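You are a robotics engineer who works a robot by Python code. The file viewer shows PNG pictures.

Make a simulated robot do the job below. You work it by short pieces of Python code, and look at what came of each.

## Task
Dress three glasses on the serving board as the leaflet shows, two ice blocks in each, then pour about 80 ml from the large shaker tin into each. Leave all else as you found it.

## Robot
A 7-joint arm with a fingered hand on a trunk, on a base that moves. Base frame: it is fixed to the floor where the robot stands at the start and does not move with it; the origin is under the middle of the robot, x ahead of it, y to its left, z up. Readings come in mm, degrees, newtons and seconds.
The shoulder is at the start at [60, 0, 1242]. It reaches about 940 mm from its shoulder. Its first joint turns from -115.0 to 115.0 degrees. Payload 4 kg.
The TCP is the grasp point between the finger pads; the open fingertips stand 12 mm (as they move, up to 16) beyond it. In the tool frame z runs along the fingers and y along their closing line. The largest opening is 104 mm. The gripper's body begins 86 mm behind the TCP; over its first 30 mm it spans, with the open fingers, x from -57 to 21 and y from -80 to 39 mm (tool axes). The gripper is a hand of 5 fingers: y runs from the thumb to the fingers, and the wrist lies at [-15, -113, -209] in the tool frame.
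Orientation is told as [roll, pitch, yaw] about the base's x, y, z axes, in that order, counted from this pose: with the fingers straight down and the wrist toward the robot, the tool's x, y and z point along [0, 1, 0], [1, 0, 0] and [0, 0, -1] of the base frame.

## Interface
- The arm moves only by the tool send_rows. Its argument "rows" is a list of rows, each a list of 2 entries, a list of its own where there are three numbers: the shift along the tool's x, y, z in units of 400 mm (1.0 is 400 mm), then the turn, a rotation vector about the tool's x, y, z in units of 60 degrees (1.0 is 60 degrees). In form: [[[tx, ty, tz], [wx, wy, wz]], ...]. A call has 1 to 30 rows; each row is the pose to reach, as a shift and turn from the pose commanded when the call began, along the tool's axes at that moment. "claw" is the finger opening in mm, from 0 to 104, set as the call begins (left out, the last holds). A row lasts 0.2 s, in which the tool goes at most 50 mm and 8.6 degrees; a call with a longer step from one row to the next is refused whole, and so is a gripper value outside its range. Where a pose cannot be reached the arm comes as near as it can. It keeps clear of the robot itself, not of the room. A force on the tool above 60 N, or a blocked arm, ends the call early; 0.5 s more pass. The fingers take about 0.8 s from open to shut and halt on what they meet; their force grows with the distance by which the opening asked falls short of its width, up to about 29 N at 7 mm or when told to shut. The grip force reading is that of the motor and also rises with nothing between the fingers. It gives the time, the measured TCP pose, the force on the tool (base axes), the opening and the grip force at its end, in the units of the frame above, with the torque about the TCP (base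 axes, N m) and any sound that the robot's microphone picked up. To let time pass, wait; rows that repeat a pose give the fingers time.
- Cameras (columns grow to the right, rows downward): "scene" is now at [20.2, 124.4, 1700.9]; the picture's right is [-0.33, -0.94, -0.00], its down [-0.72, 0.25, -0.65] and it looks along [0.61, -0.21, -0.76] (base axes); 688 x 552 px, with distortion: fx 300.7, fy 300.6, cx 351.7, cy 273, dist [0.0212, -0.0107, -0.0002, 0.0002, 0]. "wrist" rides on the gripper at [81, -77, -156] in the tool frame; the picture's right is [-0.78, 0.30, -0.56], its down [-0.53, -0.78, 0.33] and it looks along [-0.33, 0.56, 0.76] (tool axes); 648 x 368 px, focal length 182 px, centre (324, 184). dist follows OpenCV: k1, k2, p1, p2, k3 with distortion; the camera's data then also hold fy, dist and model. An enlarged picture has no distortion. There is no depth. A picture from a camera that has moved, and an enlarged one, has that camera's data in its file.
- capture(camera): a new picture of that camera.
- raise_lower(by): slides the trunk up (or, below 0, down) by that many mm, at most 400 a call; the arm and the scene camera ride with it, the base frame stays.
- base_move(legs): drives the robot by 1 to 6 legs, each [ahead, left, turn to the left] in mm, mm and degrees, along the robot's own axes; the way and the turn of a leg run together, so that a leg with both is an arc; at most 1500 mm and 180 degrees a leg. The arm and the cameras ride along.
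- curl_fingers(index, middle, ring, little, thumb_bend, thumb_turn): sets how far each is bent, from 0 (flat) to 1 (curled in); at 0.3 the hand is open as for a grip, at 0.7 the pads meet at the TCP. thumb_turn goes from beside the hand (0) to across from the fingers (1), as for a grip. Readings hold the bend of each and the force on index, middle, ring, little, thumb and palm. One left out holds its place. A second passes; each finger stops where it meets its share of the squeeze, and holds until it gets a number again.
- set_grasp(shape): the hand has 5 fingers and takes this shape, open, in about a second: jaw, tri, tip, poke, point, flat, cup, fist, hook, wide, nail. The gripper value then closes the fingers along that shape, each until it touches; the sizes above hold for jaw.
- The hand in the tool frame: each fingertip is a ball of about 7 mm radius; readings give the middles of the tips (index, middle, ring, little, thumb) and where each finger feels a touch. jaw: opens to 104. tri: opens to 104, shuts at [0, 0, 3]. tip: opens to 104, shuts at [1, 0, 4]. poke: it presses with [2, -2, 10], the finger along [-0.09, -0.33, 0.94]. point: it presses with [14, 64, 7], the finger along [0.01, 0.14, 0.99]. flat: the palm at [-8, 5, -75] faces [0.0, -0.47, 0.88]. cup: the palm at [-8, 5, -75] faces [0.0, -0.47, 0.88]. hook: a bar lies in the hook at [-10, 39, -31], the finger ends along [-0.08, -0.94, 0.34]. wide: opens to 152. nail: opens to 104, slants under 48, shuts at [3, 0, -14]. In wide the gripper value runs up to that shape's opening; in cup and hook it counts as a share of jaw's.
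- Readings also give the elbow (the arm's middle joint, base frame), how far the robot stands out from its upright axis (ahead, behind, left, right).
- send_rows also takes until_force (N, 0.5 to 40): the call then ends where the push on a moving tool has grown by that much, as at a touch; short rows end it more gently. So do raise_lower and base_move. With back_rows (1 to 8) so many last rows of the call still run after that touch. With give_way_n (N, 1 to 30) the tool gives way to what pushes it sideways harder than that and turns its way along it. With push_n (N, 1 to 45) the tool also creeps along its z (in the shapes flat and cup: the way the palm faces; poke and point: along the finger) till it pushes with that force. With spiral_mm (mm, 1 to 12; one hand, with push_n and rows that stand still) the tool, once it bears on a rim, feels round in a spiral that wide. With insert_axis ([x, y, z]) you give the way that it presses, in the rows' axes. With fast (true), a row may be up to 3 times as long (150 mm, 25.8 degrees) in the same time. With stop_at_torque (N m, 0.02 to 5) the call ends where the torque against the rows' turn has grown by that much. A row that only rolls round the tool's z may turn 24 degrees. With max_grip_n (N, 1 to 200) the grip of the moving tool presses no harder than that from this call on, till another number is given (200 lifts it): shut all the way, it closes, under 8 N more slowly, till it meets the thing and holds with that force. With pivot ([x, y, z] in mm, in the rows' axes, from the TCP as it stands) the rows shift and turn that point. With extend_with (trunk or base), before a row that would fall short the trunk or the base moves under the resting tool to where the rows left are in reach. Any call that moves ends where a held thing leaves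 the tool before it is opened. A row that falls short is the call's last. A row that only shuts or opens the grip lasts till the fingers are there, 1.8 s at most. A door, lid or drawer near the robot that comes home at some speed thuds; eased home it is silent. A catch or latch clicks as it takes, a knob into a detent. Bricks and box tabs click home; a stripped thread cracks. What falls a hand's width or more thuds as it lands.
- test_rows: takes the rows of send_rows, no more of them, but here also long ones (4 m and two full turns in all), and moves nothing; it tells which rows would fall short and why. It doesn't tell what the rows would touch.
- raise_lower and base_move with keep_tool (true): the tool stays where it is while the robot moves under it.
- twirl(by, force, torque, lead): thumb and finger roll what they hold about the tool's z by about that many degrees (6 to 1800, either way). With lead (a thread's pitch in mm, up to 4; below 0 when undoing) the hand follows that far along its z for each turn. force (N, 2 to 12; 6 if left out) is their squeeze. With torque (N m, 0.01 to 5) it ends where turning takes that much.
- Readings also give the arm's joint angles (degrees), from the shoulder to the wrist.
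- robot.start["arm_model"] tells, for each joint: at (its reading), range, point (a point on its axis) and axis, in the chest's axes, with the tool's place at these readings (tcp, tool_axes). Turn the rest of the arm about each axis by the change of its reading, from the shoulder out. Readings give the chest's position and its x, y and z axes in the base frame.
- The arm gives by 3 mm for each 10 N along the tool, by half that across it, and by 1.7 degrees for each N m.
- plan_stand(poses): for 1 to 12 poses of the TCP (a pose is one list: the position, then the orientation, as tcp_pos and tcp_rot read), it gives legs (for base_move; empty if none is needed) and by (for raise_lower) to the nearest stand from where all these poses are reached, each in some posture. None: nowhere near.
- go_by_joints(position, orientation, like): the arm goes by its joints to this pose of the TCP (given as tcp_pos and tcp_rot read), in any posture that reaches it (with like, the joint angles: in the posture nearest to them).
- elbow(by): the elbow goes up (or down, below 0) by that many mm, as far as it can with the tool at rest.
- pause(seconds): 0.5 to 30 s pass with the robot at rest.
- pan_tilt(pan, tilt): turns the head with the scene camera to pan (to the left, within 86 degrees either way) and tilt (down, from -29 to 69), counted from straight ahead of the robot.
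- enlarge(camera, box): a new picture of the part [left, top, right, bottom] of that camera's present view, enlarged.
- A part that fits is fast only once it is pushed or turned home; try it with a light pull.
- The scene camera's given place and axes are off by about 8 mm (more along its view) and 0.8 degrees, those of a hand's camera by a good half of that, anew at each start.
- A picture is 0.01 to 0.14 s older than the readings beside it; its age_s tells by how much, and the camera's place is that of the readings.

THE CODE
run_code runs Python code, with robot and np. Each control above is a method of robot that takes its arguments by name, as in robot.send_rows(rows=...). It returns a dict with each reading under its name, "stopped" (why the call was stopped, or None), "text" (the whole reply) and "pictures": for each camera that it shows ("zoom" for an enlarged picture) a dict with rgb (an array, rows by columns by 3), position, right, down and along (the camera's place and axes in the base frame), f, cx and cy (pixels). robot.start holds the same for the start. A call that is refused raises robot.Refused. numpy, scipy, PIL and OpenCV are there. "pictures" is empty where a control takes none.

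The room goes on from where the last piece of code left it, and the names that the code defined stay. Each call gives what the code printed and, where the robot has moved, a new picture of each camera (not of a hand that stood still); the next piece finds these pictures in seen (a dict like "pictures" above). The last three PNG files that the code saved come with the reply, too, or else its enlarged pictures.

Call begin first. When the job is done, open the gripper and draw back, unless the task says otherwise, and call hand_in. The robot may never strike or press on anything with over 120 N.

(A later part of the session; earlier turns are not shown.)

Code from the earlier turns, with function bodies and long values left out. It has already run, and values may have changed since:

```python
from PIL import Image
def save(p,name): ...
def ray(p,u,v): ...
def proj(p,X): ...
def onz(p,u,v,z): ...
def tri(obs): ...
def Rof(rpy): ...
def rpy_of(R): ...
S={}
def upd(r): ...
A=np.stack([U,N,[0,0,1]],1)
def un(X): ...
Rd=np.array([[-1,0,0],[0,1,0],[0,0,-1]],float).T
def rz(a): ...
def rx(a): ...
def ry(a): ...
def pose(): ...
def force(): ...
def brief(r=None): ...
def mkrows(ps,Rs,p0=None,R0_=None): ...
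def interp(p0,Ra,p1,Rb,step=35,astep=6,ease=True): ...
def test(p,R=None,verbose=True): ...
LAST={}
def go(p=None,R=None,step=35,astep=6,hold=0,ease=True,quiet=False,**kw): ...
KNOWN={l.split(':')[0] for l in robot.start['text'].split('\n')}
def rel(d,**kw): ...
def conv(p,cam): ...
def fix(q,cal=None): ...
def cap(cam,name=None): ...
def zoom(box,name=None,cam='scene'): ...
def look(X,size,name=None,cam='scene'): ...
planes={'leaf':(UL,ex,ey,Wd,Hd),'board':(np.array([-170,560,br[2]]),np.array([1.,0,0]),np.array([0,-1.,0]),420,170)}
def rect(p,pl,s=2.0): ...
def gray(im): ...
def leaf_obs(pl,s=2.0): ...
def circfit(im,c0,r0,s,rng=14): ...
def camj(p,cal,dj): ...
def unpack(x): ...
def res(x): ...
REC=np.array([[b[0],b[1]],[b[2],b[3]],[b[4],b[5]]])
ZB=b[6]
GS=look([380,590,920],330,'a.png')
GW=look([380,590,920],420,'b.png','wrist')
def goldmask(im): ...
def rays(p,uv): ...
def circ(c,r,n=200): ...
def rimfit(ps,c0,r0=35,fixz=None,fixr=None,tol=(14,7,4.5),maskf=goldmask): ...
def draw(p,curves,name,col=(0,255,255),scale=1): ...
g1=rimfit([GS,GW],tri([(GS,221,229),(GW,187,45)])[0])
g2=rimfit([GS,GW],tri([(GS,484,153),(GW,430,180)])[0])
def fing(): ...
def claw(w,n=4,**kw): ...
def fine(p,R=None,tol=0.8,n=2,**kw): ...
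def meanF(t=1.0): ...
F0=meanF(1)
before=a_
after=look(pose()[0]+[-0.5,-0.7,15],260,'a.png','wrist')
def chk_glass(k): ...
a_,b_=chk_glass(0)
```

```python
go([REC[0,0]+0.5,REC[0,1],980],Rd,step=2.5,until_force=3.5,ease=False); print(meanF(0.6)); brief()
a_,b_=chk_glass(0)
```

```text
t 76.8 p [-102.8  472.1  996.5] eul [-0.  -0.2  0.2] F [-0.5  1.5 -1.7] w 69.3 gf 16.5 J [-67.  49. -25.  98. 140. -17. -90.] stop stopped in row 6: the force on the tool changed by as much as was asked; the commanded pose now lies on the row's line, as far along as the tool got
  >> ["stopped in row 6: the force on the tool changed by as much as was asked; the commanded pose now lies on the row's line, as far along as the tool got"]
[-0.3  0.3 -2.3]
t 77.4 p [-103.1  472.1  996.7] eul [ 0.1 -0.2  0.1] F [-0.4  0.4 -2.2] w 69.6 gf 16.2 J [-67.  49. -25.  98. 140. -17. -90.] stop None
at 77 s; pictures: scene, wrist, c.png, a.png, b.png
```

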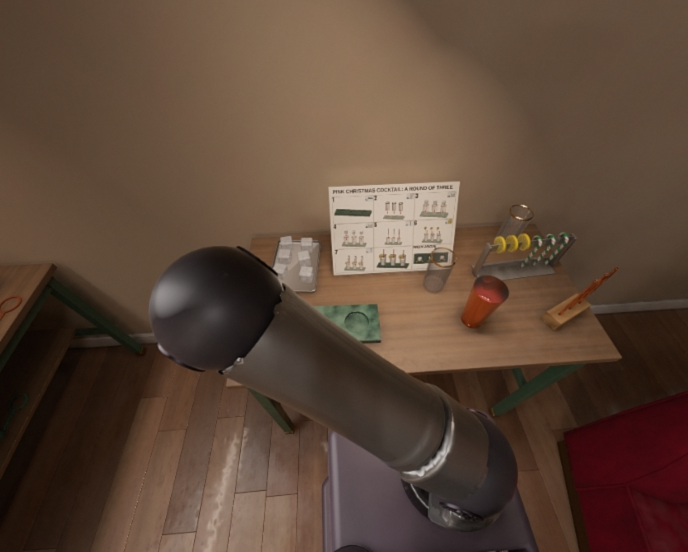

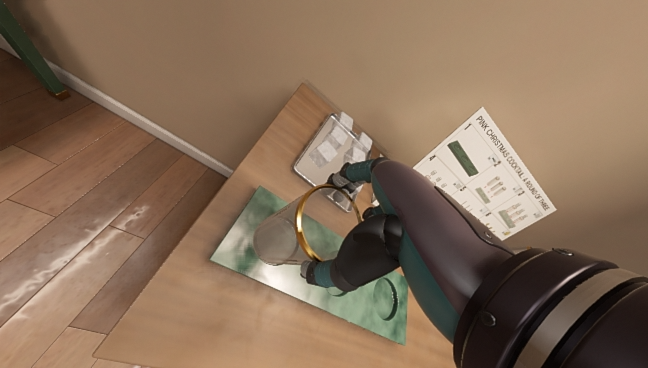

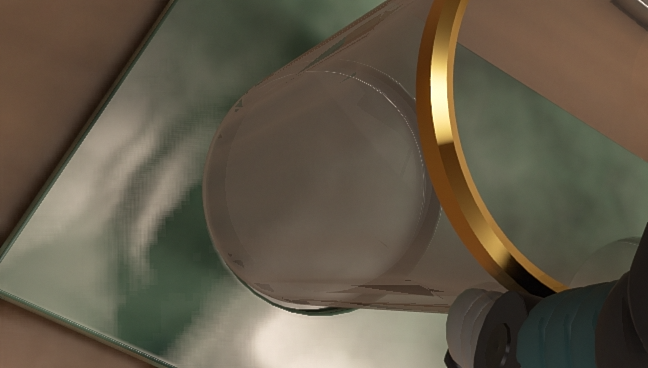

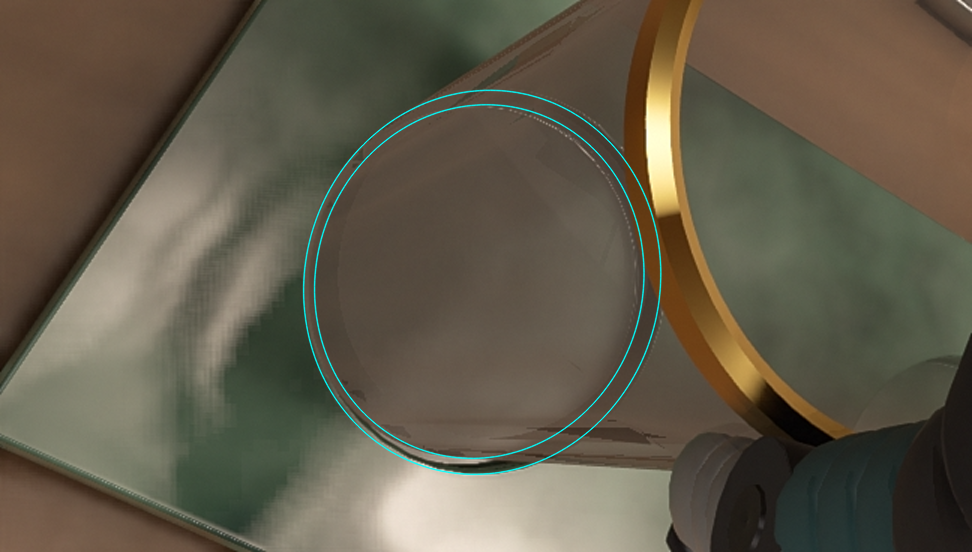

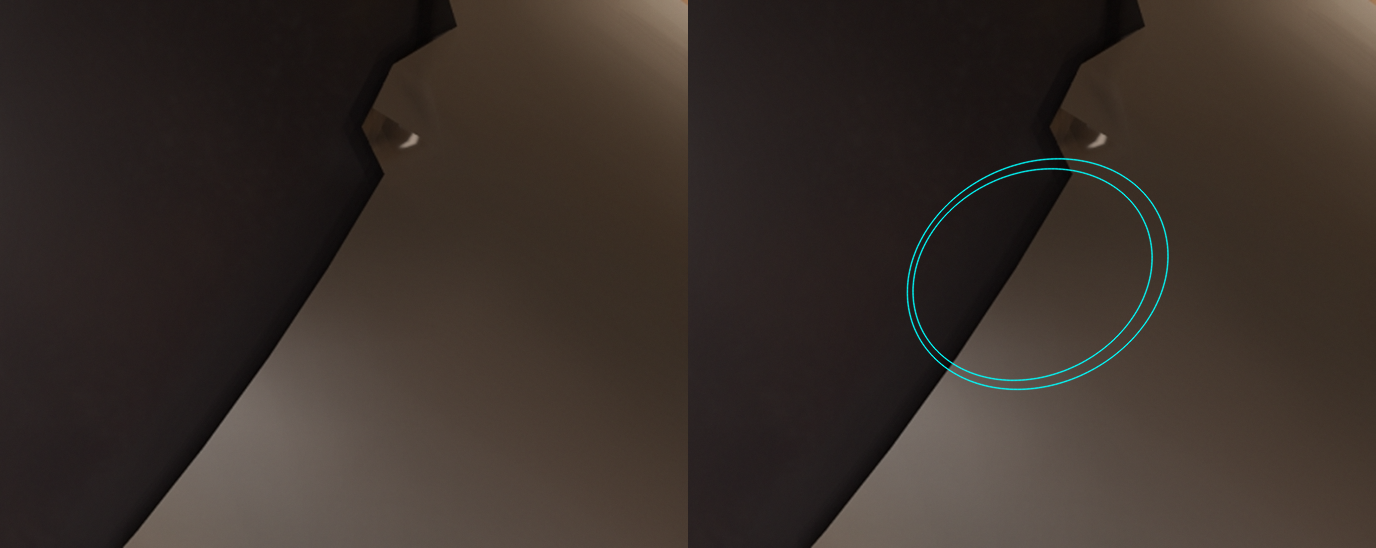

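```python
def drel(d,n=3,hold=0,**kw):
    "pure relative shift of the commanded pose (table axes)"
    R=pose()[1]; d=R.T@np.array(d,float)/400
    rows=[[list(map(float,d*min(1,(i+1)/n))),[0,0,0]] for i in range(n+hold)]
    r=upd(robot.send_rows(rows=rows,**kw)); LAST['r']=r; brief()
    extra=[l for l in r['text'].split('\n') if l.split(':')[0] not in KNOWN and not l.startswith('stopped')]
    if extra: print('  >>',extra)
    return r
drel([0,0,3],2); drel([2.5,-0.5,0],2,1)
a_,b_=chk_glass(0); draw(a_,[circ([*REC[0],ZB],38)],'d.png',scale=1.2)
drel([0,0,-18],9,until_force=3.5); print(meanF(0.6))
a_,b_=chk_glass(0); save(a_,'c.png')
Image.open('d.png').save('b.png')
```

```text
t 78.1 p [-102.5  472.2  999. ] eul [-0.  -0.2  0.2] F [ 0.1 -0.1 -3.4] w 71.0 gf 15.7 J [-67.  48. -25.  98. 140. -17. -90.] stop None
t 78.8 p [-100.1  472.3  999.7] eul [ 0.1 -0.2  0.1] F [-0.3 -0.1 -3.8] w 71.0 gf 16.6 J [-67.  48. -25.  99. 140. -17. -90.] stop None
t 81.3 p [-100.8  472.   985.1] eul [-0.  -0.2  0.2] F [-0.6  0.1 -1.6] w 70.9 gf 15.8 J [-67.  50. -26.  98. 139. -15. -88.] stop stopped in row 9: the force on the tool changed by as much as was asked; the commanded pose now lies on the row's line, as far along as the tool got
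[-0.2  0.1 -2.4]
at 82 s; pictures: scene, wrist, a.png, c.png, b.png
```

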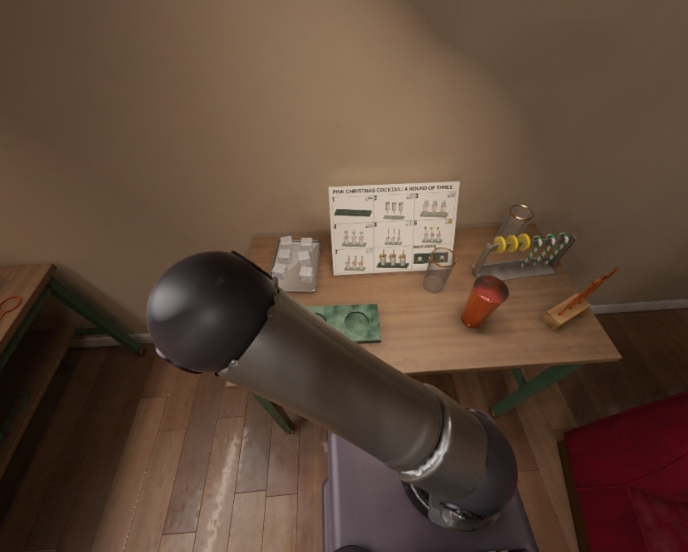

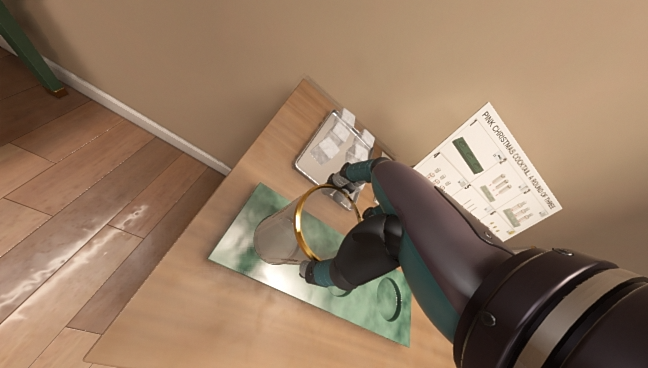

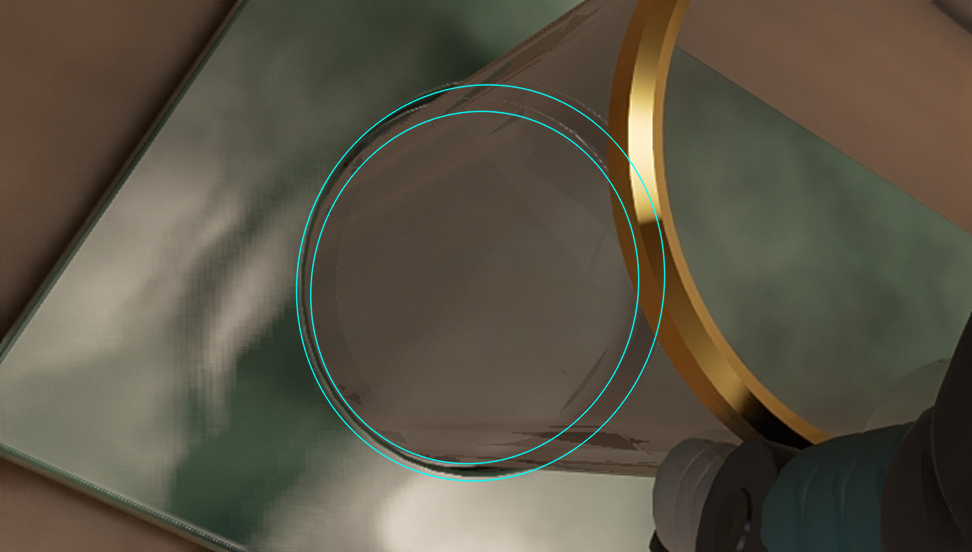

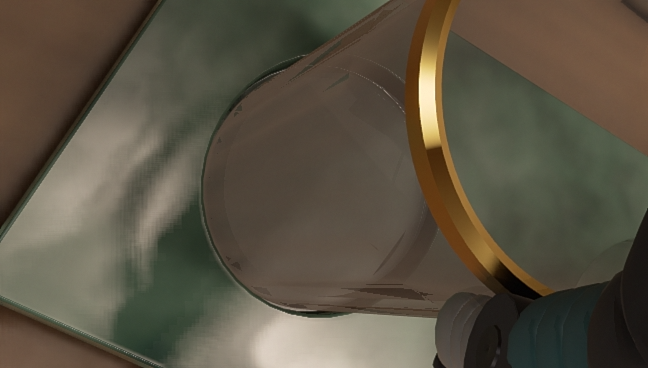

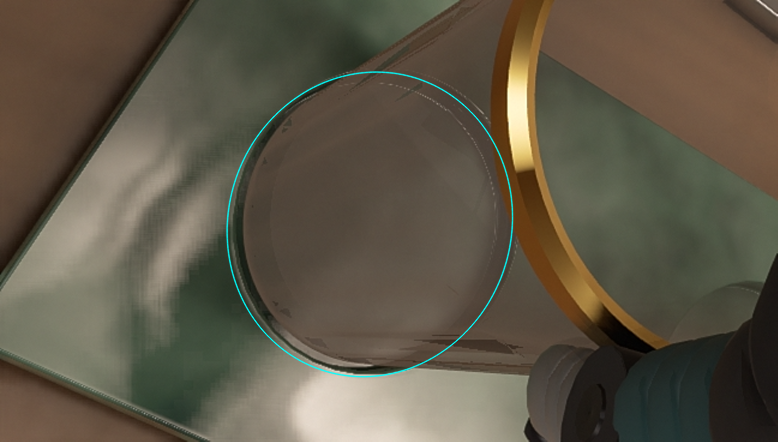

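```python
drel([0,0,-0.6],1); claw(80,3); claw(104,3); fing()
drel([0,0,30],4); rel([0,0,60],quiet=True)
G=[None]*3
a_=look([*REC[0],1000],260,'a.png','wrist'); print(rimfit([a_],[*REC[0],999],37.7,fixr=37.7))
go([330,520,1120],Rd)
print(S['elbow'],un(S['elbow']))
def gj(p,R,like=None):
    kw=dict(position=list(map(float,A@np.array(p,float))),orientation=list(map(float,rpy_of(A@R))))
    if like is not None: kw['like']=list(map(float,like))
    r=upd(robot.go_by_joints(**kw)); brief(); return r
```

```text
t 82.3 p [-100.1  473.4  985.6] eul [ 0.1 -0.2  0.1] F [-0.2  0.4 -2.6] w 70.4 gf 15.9 J [-67.  50. -26.  98. 139. -15. -88.] stop None
{'gripper_width': 97.0, 'finger_force': 0.0, 'shape': 'tri', 'bend': [0.31, 0.3, 0.95, 0.96, 0.35, 0.97], 'finger forces': [0.0, 0.1, 0.0, 0.0, 0.1, 0.0], 'fingertips': [[8.8, 56.6, 2.7], [-7.8, 59.5, 4.1], [-25.2, -7.6, -55.6], [-36.7, -9.4, -61.8], [0.1, -59.9, 0.3]]}
t 90.8 p [ -99.9  472.1 1013.4] eul [ 0.1 -0.2  0.1] F [-1.5 -0.4  0.1] w 97.0 gf 0.1 J [-66.  46. -23.  99. 138. -19. -90.] stop None
rim [-102.1  474.   998.1   37.7] n [629] rms 1.32
[-102.1  474.   998.1   37.7]
t 96.4 p [ 330.1  520.4 1117.3] eul [-0.1  0.4 -0.1] F [ 0.7  0.6 -0.2] w 97.0 gf 0.1 J [  51.   24.   43.  116.  144.  -11. -162.] stop None
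[373.1, -133.3, 1565.4] [ 367.9  147.1 1565.4]
at 96 s; pictures: scene, wrist, a.png
```

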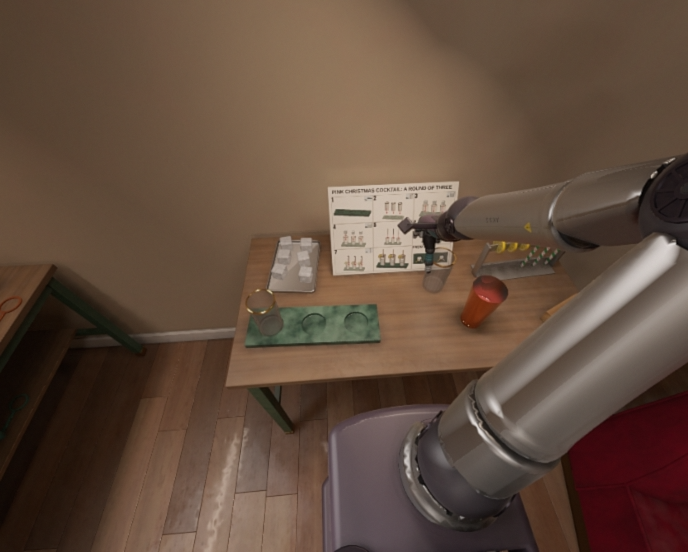

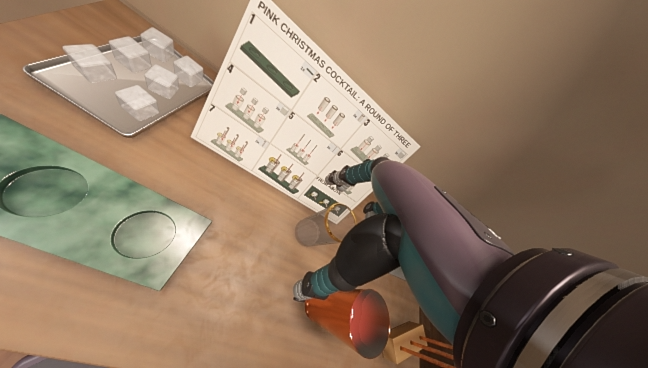

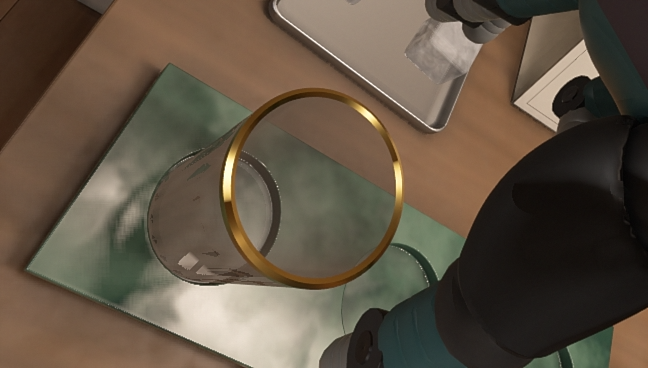

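```python
go([400,520,1190],Rd)
gj([434,560,1170],Rd,like=[60,30,45,110,10,30,-60])
claw(104,2)
fine(np.array([g2[0],g2[1],1030]),Rd)
a_=look([g2[0],g2[1],990],260,'a.png','wrist')
print(rimfit([a_,GS,GW],g2[:3],37.7)); print(rimfit([a_],g2[:3],37.7,fixr=37.7)); fing()
```

```text
t 99.9 p [ 400.8  516.8 1191.4] eul [-0.1 -0.1 -0.1] F [-0.1 -0.5 -0.5] w 97.0 gf 0.1 J [  83.   33.   76.  108.  137.  -31. -168.] stop None
  !! off by 3.6 0.2
t 103.2 p [ 433.   559.9 1170.7] eul [ 0.3  0.  -0.1] F [0.6 1.5 0.2] w 97.0 gf 0.1 J [ 44.  24.  21. 100.  16.  25. -39.] stop None
t 106.9 p [ 433.7  602.8 1029.3] eul [0.2 0.1 0.1] F [-0.  -0.6  0.5] w 97.0 gf 0.0 J [ 40.  45.  21.  96.  14.   8. -41.] stop None
rim [434.3 603.8 988.7  37.8] n [650, 677, 708] rms 1.53
[434.3 603.8 988.7  37.8]
rim [434.4 604.1 989.2  37.7] n [650] rms 1.49
[434.4 604.1 989.2  37.7]
{'gripper_width': 97.0, 'finger_force': 0.0, 'shape': 'tri', 'bend': [0.31, 0.3, 0.95, 0.96, 0.35, 0.97], 'finger forces': [0.0, 0.1, 0.0, 0.0, 0.0, 0.0], 'fingertips': [[8.8, 56.6, 2.7], [-8.5, 59.3, 4.0], [-25.2, -7.6, -55.6], [-36.7, -9.4, -61.8], [0.1, -59.9, 0.3]]}
at 107 s; pictures: scene, wrist, a.png
```

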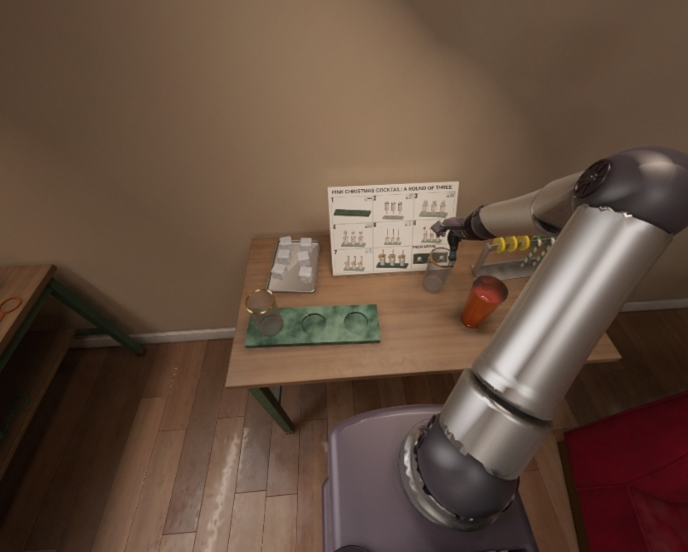

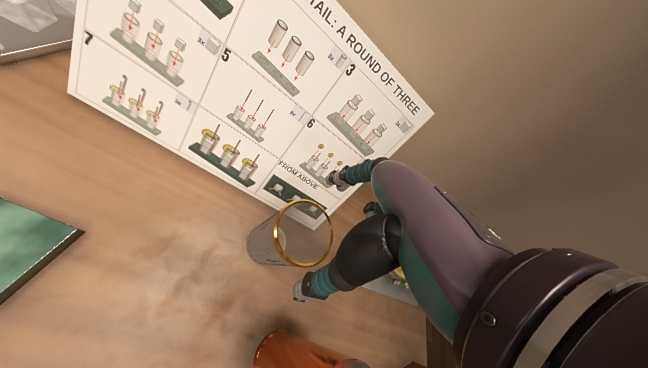

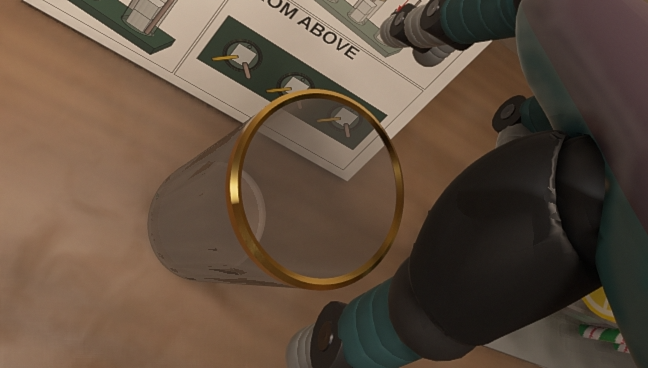

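```python
def pick_glass(c,R=Rd):
    fine(np.array([c[0],c[1],1008]),R)
    go([c[0],c[1],974],R,step=5,until_force=2.5)
    if S['stopped']: return False
    claw(60,6,max_grip_n=16); fing()
    if S['gripper_width']<66: return False
    drel([0,0,12],4); f=meanF(0.6); print('load',f)
    return f[2]<-3
if pick_glass([434.4,604.0]):
    rel([0,-10,50],step=10)
    go([REC[1,0],REC[1,1],1040],Rd,step=25)
    fine(np.array([REC[1,0]+1,REC[1,1]-0.3,1001]),Rd,step=10)
    a_,b_=chk_glass(1)
```

```text
t 111.1 p [ 435.   604.3 1009.7] eul [ 0.4 -0.3  0.1] F [ 0.4  0.1 -0.2] w 97.0 gf 0.1 J [ 40.  47.  22.  96.  13.   6. -42.] stop None
t 113.6 p [434.1 601.5 975. ] eul [-0.2  0.4  0. ] F [-0.6  0.4  0.3] w 97.0 gf 0.1 J [ 41.  52.  22.  94.  12.   3. -43.] stop None
{'gripper_width': 71.4, 'finger_force': 15.7, 'shape': 'tri', 'bend': [0.42, 0.41, 1.0, 1.0, 0.44, 0.99], 'finger forces': [7.5, 7.1, 0.0, 0.0, 15.5, 0.0], 'fingertips': [[9.0, 44.2, 4.6], [-9.1, 43.7, 4.1], [-25.4, -6.0, -65.2], [-36.9, -5.0, -70.0], [1.3, -41.3, 3.1]], 'touch': [[7.8, 39.2, 4.3], [-8.4, 40.0, 4.5], None, None, [0.4, -37.0, 3.3]]}
t 116.9 p [434.3 602.5 986.6] eul [-0.4  0.3  0. ] F [ 0.2 -2.1 -3.5] w 71.4 gf 16.0 J [ 41.  51.  22.  95.  12.   4. -42.] stop None
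load [ 0.1 -0.6 -3.8]
t 119.6 p [ 433.2  591.8 1036.1] eul [-0.3  0.2  0. ] F [ 0.6  0.4 -3.5] w 71.7 gf 16.3 J [ 41.  43.  22.  98.  13.   9. -41.] stop None
t 124.8 p [  30.   471.  1038.4] eul [-0.1 -0.2 -0.1] F [-0.3  0.2 -4.3] w 71.5 gf 15.5 J [-74.  42. -49. 117.  62.   6. -18.] stop None
t 127.4 p [ 30.1 469.8 999.6] eul [ 0.4  0.  -0.2] F [ 0.9  0.3 -4.2] w 68.1 gf 16.0 J [-60.  41. -29. 117.  60.  -6. -19.] stop None
at 127 s; pictures: scene, wrist, c.png, a.png, b.png
```

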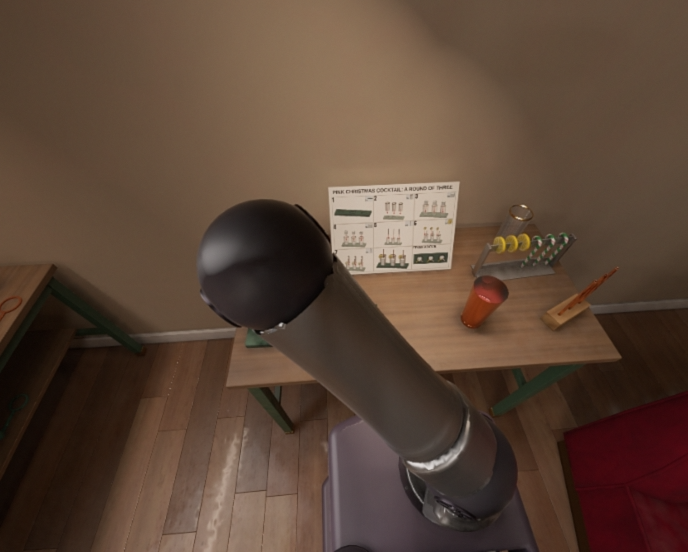

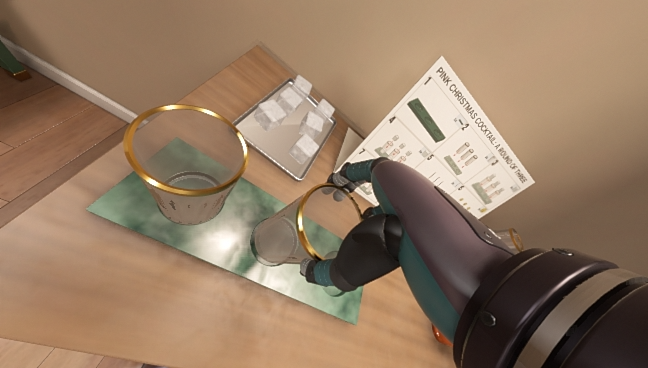

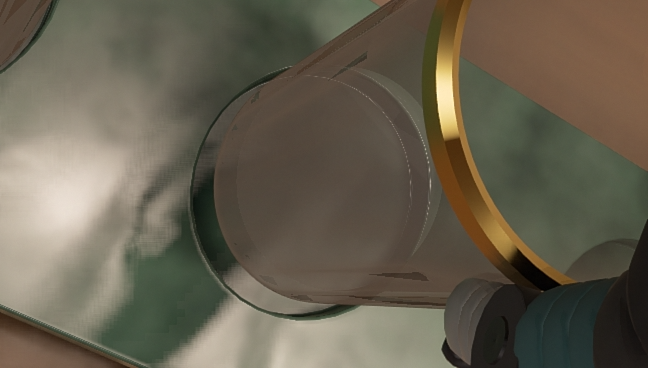

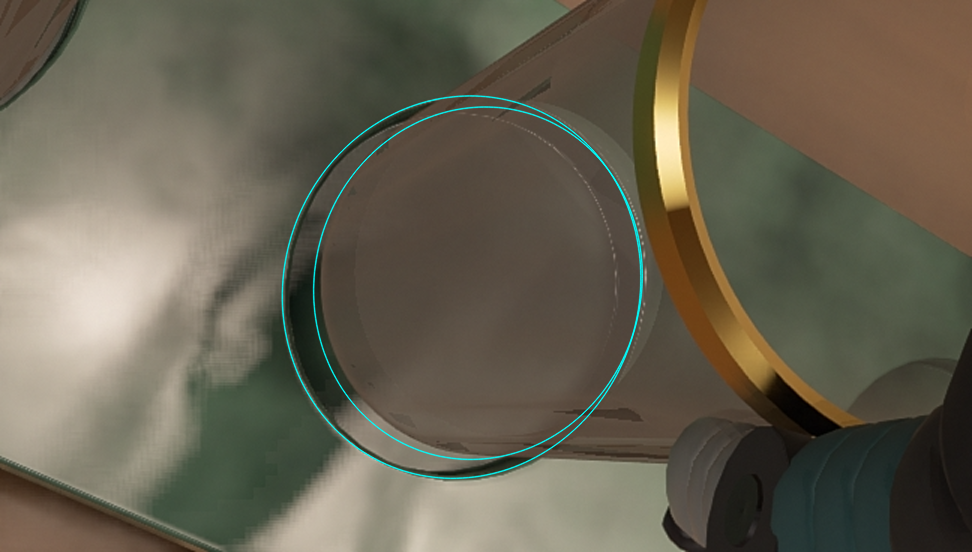

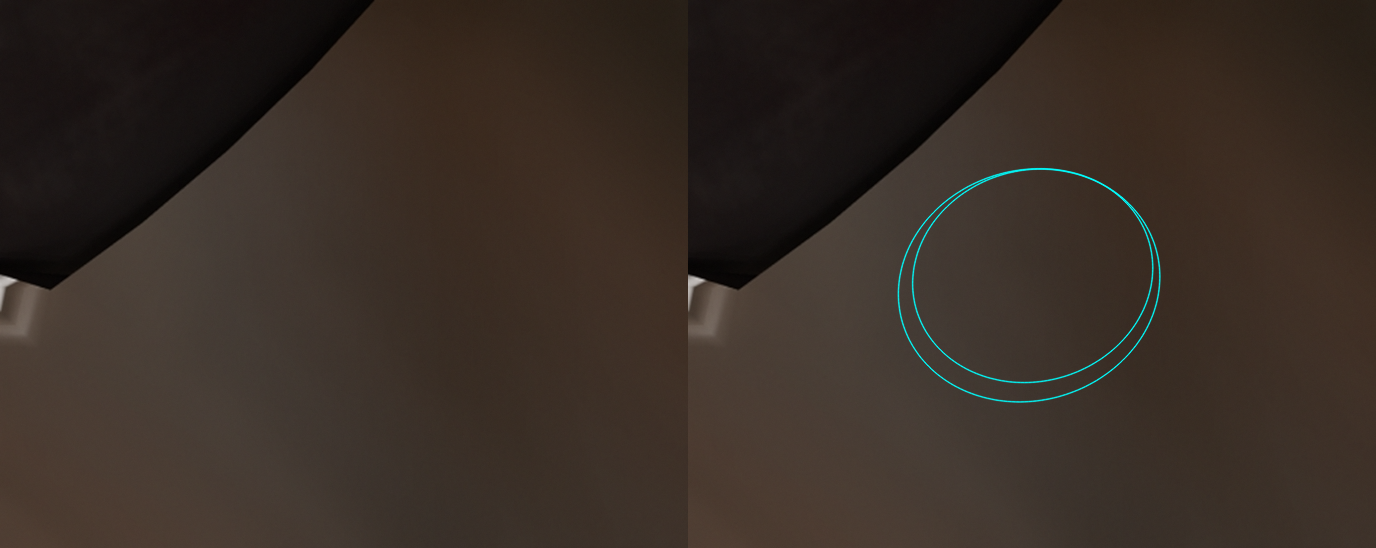

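```python
def chk_glass(k,name='a.png'):
    p,R=pose(); bot=p+R@np.array([0,0,134.5])
    a_=look(bot,200,None,'wrist')
    draw(a_,[circ([*REC[k],ZB],38)],name,scale=1.2)
drel([-1.2,-2.3,0],2,1); chk_glass(1,'a.png')
drel([0,0,-19],10,until_force=3.5); print(meanF(0.6)); chk_glass(1,'b.png')
```

```text
t 128.1 p [  29.4  469.4 1000.2] eul [0.4 0.  0.1] F [ 0.   0.3 -3.6] w 68.1 gf 15.2 J [-60.  41. -30. 117.  61.  -6. -19.] stop None
t 131.0 p [ 28.9 467.8 984.1] eul [ 0.2  0.1 -0.1] F [-0.6 -0.8 -2.4] w 68.1 gf 15.8 J [-55.  42. -24. 117.  57. -10. -17.] stop stopped in row 10: the force on the tool changed by as much as was asked; the commanded pose now lies on the row's line, as far along as the tool got
[-0.1 -0.2 -2.9]
at 132 s; pictures: scene, wrist, a.png, b.png
```

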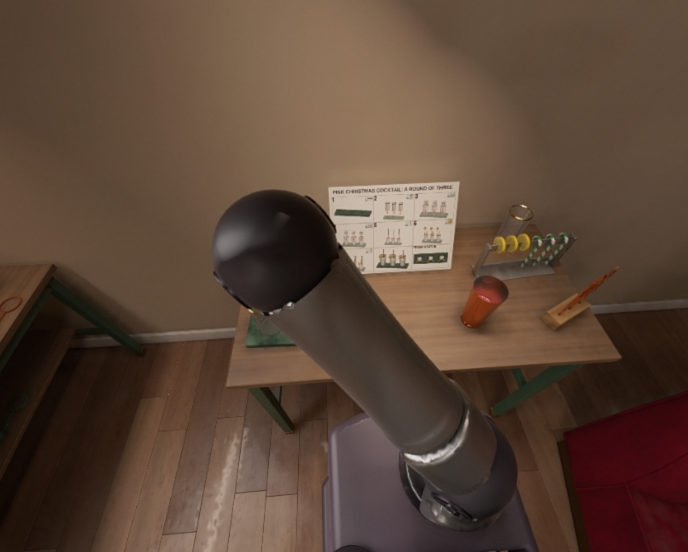

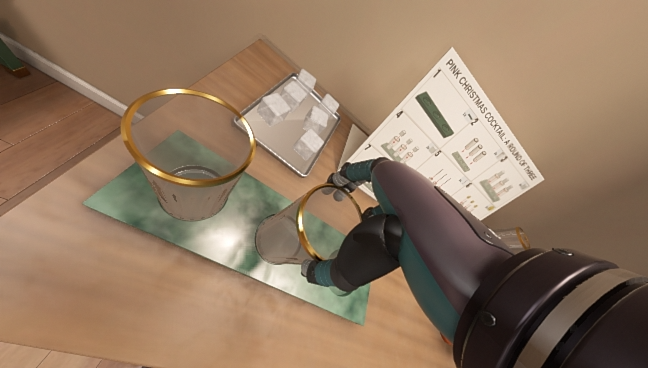

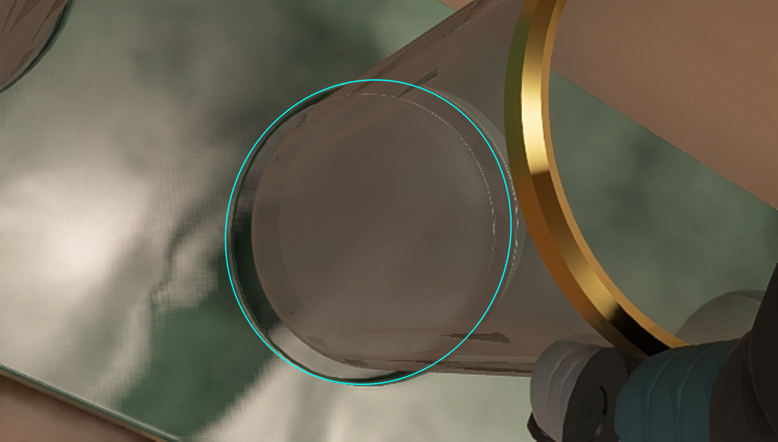

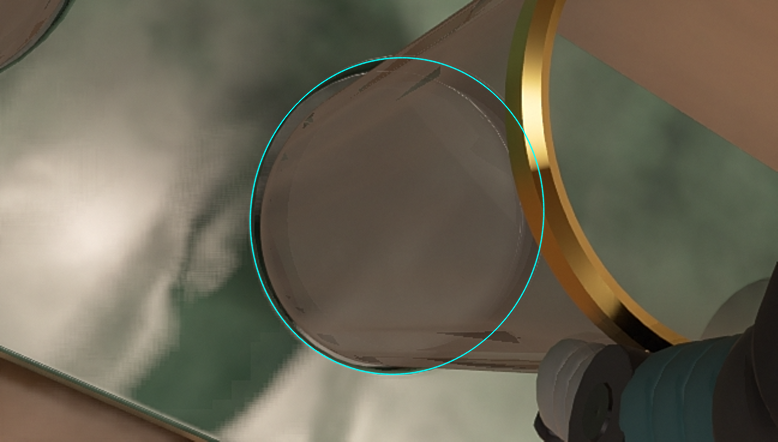

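```python
def release_glass():
    drel([0,0,-0.8],1); claw(80,3); claw(104,3); drel([0,0,30],4); rel([0,0,90],quiet=True)
release_glass()
go([470,520,1120],Rd)
lp=planes['leaf']
X=lp[0]+410*lp[1]+300*lp[2]
a_=look(X,230,None,'wrist'); b_=look(lp[0]+340*lp[1]+300*lp[2],330,'b.png','scene')
o=lp[0]+200*lp[1]+240*lp[2]
Image.fromarray(rect(a_,(o+130*lp[1],lp[1],lp[2],180,120),5)).save('a.png')
GS3=look([760,730,930],420,'c.png')
```

```text
t 131.9 p [ 28.8 468.4 983.8] eul [ 0.2  0.  -0.1] F [ 0.3 -1.4 -1.7] w 68.6 gf 16.2 J [-55.  42. -24. 116.  57. -10. -17.] stop None
t 140.6 p [  30.7  468.1 1013.4] eul [ 0.3  0.1 -0.1] F [-0.5 -0.5 -0.6] w 97.4 gf 0.0 J [-64.  40. -35. 117.  62.  -3. -20.] stop None
t 145.7 p [ 471.8  523.3 1120.4] eul [0.2 0.1 0.2] F [-0.3  0.3  0.2] w 97.4 gf 0.0 J [  4.  31. -38. 105.  73.  38. -88.] stop None
  !! off by 3.7 0.3
at 147 s; pictures: scene, wrist, b.png, a.png, c.png
```

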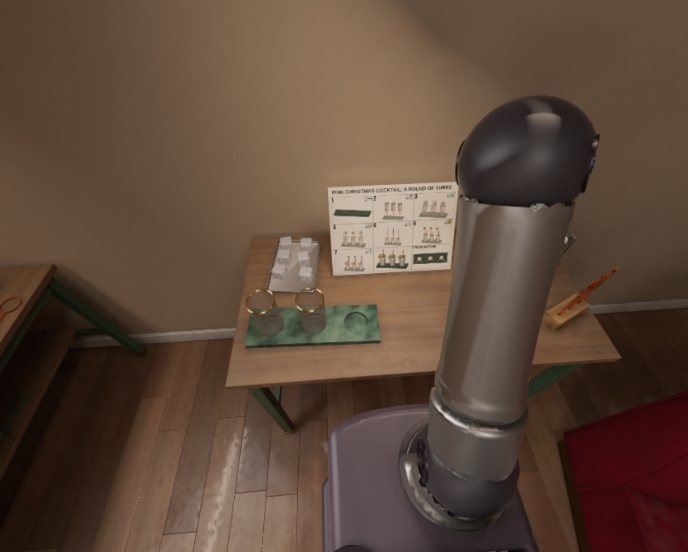

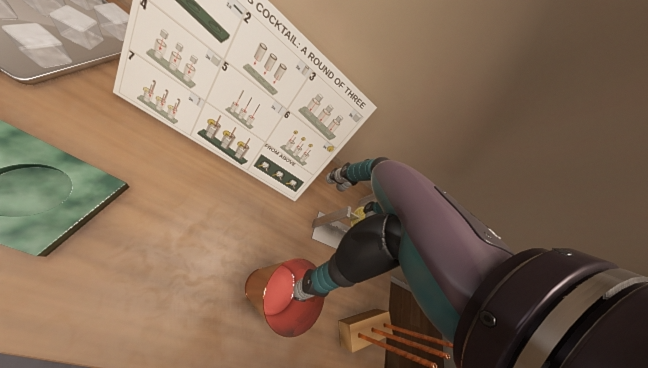

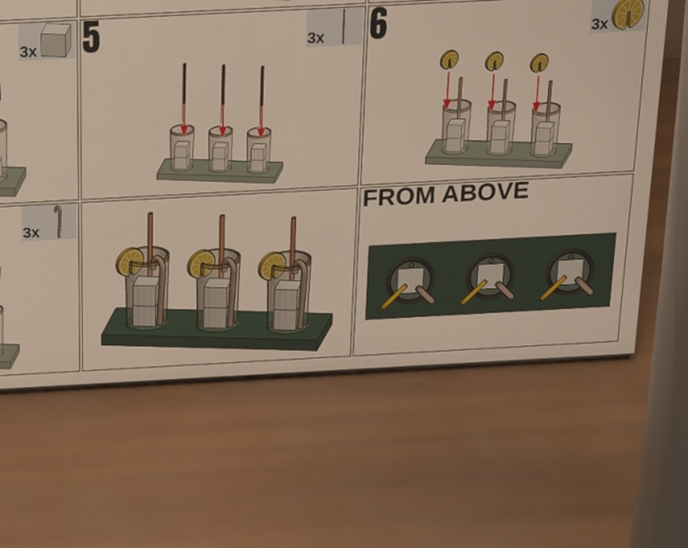

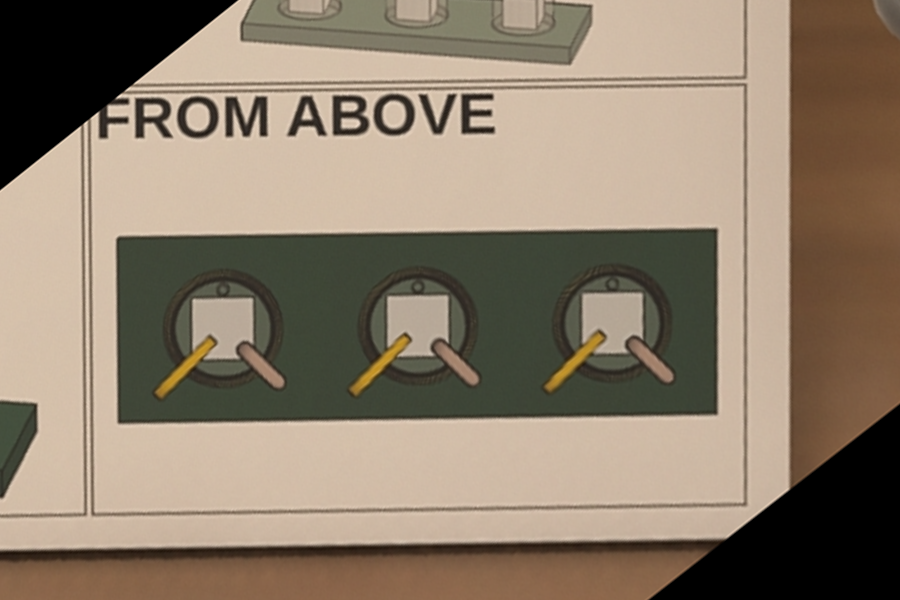

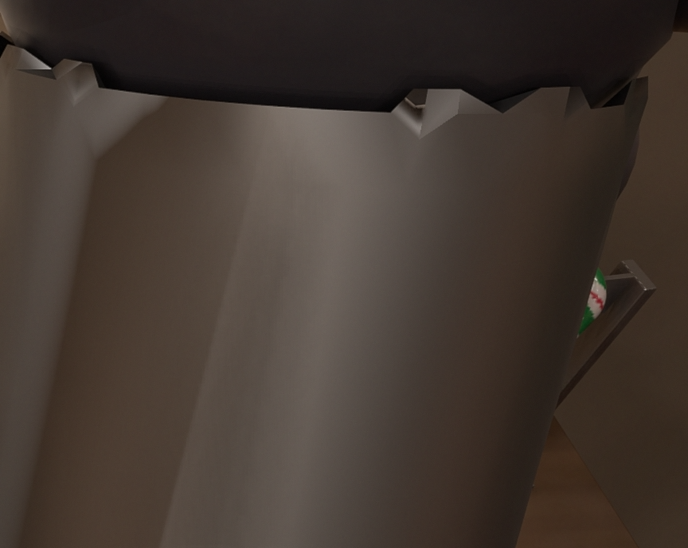

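```python
def basepos():
    c=un(S['chest position']); ax=np.array(S['chest axes']); 
    return c[:2], np.degrees(np.arctan2(ax[0][1],ax[0][0]))-48.55
def base_to(u,n=0,h=0,**kw):
    c,hd=basepos(); d=np.array([u,n])-c; a=np.radians(hd)
    fw=np.array([-np.sin(a),np.cos(a)]); lf=np.array([-np.cos(a),-np.sin(a)])
    turn=h-hd
    r=upd(robot.base_move(legs=[[float(d@fw),float(d@lf),float(turn if abs(turn)>1.5 else 0)]],**kw)); print('base',basepos(),r['stopped']); brief()
print(basepos())
go([450,480,1200],Rd)
gj([470,480,1200],Rd,like=[60,20,30,115,20,30,-70])
base_to(600,0)
upd(robot.pan_tilt(pan=-10,tilt=50))
a_=look([780,720,930],480,'a.png'); b_=look([780,720,930],600,'b.png','wrist')
```

```text
(array([260.2,  -1.3]), np.float64(0.7648079125526692))
t 151.2 p [ 446.6  478.1 1199.6] eul [-0.2  0.   0.1] F [-0.5 -0.5 -0.5] w 97.4 gf 0.0 J [ -6.  15. -46. 109.  53.  40. -72.] stop None
  !! off by 3.9 0.2
t 154.0 p [ 471.4  481.1 1200.3] eul [-0.1  0.   0.1] F [-0.5  0.4 -0.2] w 97.4 gf 0.0 J [ 59.  14.  25. 107.  28.  32. -55.] stop None
base (array([595.9,   0.6]), np.float64(0.9313589775950604)) None
t 156.6 p [ 803.   484.2 1199.5] eul [-0.2  0.1  0.2] F [-0.2  0.2  0.4] w 97.4 gf 0.0 J [ 59.  14.  25. 107.  28.  32. -55.] stop None
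at 158 s; pictures: scene, wrist, a.png, b.png
```

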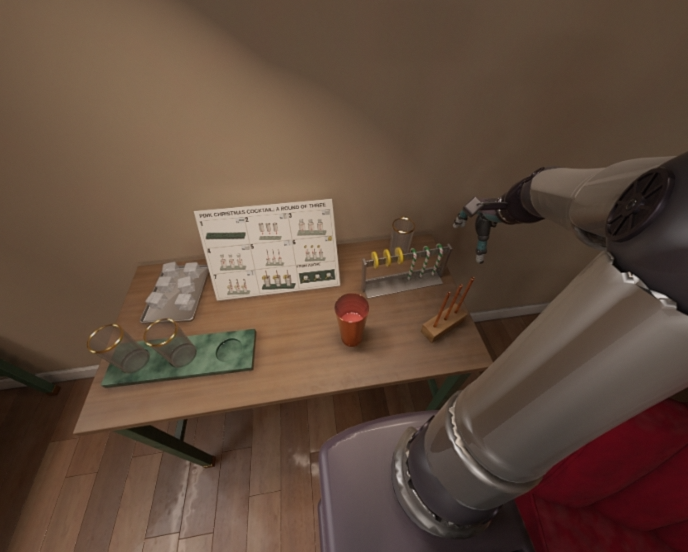

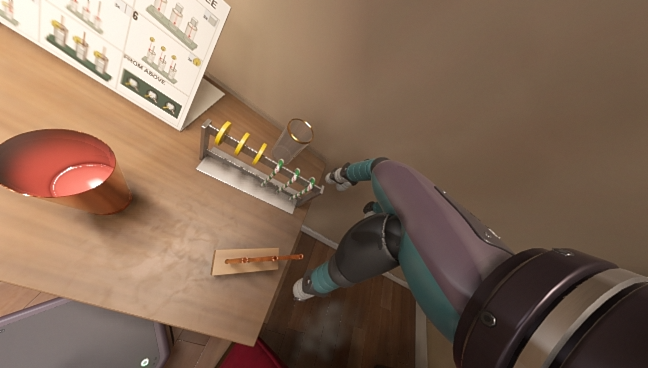

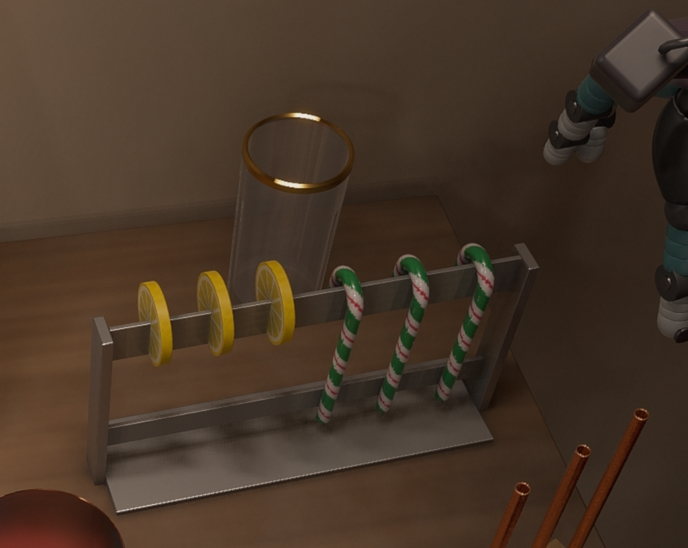

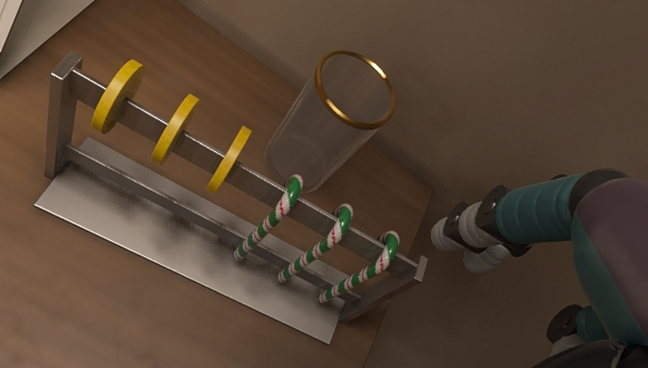

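```python
RS,RW=a_,b_
c,_=tri([(RS,298,151),(RW,356,89)]); print(c,_)
g3=rimfit([RS,RW],c)
for n,o in dict(postL=[(RS,102,331),(RW,67,66)],postR=[(RS,526,256),(RW,423,268)],baseL=[(RS,117,511),(RW,35,205)],baseR=[(RS,493,440),(RW,331,343)],tablecorner=[(RS,439,196),(RW,434,187)],
   l1=[(RS,154,323),(RW,118,96)],l2=[(RS,215,313),(RW,176,129)],l3=[(RS,275,303),(RW,229,159)],c1end=[(RS,324,420),(RW,239,259)],c2end=[(RS,384,409),(RW,283,280)],c3end=[(RS,443,398),(RW,323,300)]).items(): print(n,*tri(o))
p=look([30,470,990],330,'a.png'); 
print(rimfit([p],[*REC[0],999],37.7,fixz=998.5),rimfit([p],[*REC[1],999],37.7,fixz=998.5))
SS=look([840,470,950],350,'b.png'); SW=look([840,470,950],400,'c.png','wrist')
test([g3[0],g3[1],974],Rd)
```

```text
[754.2 783.  992. ] [0.3 0.3]
rim [754.3 784.5 991.   37.7] n [695, 971] rms 1.73
postL [589.7 640.1 989. ] [0.2 0.2]
postR [880.3 668.6 984.1] [0.2 0.2]
baseL [598.2 600.4 846.4] [0.4 0.4]
baseR [879.1 629.1 836. ] [0.4 0.4]
tablecorner [909.9 862.4 858.1] [2.7 2.7]
l1 [623.3 641.9 989.3] [0. 0.]
l2 [663.6 645.7 988.4] [0.2 0.2]
l3 [703.5 649.  988.2] [0.5 0.5]
c1end [755.5 646.1 860.1] [0.8 0.8]
c2end [801.4 651.7 857.7] [0.3 0.3]
c3end [845.8 654.9 858.5] [0. 0.]
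rim [-102.2  473.1  998.5   38.5] n [714] rms 1.9
rim [ 30.1 471.  998.5  38.1] n [670] rms 1.69
[-102.2  473.1  998.5   38.5] [ 30.1 471.  998.5  38.1]
every row is in reach
fingertips at the last pose, as now bent (base frame): [[1117.0, 138.0, 972.0], [1131.0, 127.0, 971.0], [1099.0, 67.0, 1030.0], [1106.0, 58.0, 1037.0], [1046.0, 44.0, 973.0]]
at 161 s; pictures: scene, wrist, a.png, b.png, c.png
```

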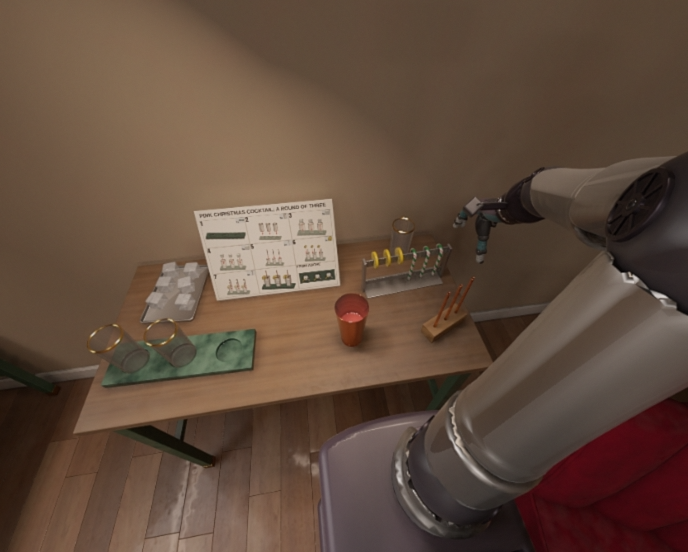

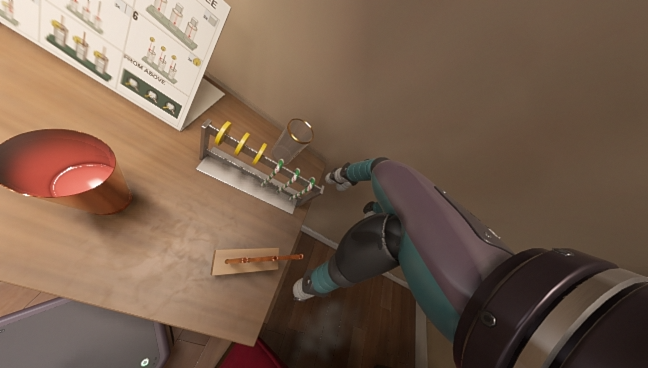

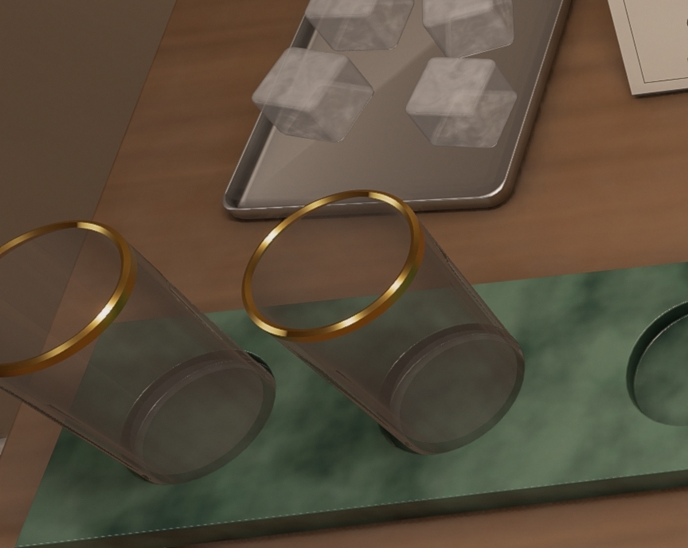

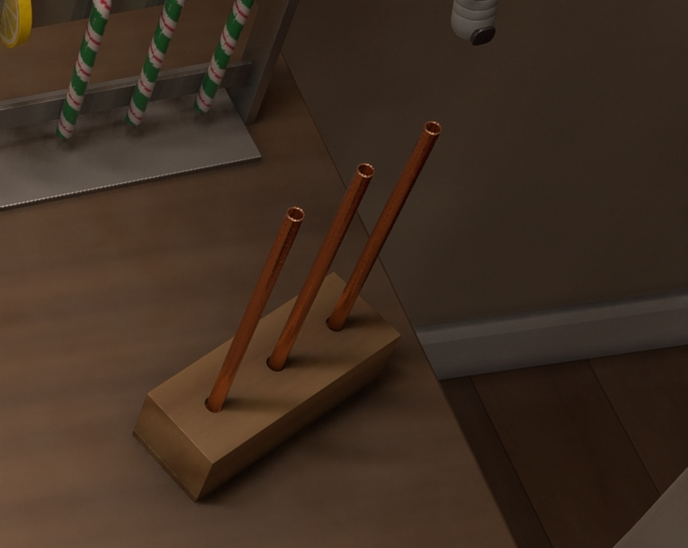

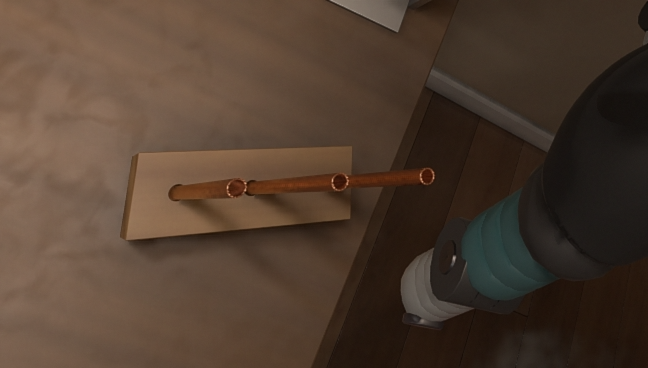

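```python
for n,o in dict(s1=[(SS,295,214),(SW,235,187)],s2=[(SS,366,171),(SW,340,182)],s3=[(SS,432,128),(SW,427,176)],h1=[(SS,214,404),(SW,176,192)],h2=[(SS,276,363),(SW,250,187)]).items(): print(n,*tri(o))
go([754,740,1130],Rd)
fine(np.array([g3[0],g3[1],1035]),Rd,step=20)
a_=look([g3[0],g3[1],990],260,'a.png','wrist')
print(rimfit([a_,RS,RW],g3[:3],37.7)); g3b=rimfit([a_],g3[:3],37.7,fixr=37.7)
```

```text
s1 [ 774.   440.2 1056.6] [0.3 0.3]
s2 [ 815.8  459.3 1055.5] [0.1 0.1]
s3 [ 856.   478.5 1055.9] [0.1 0.1]
h1 [773.5 439.7 887.1] [0.4 0.4]
h2 [813.9 458.6 887.4] [0.7 0.7]
t 165.9 p [ 755.6  740.4 1130. ] eul [-0.2  0.1 -0.1] F [0.9 0.1 0.4] w 97.4 gf 0.0 J [ 23.  50.   9.  62.   8.  33. -24.] stop None
t 169.8 p [ 754.5  784.4 1035.1] eul [0.  0.  0.3] F [ 0.3 -0.3 -0.2] w 97.4 gf 0.1 J [ 21.  65.   8.  50.   7.  30. -24.] stop None
rim [755.  786.2 989.6  37.7] n [642, 695, 971] rms 1.71
[755.  786.2 989.6  37.7]
rim [755.7 786.4 989.9  37.7] n [642] rms 1.46
at 170 s; pictures: scene, wrist, a.png
```

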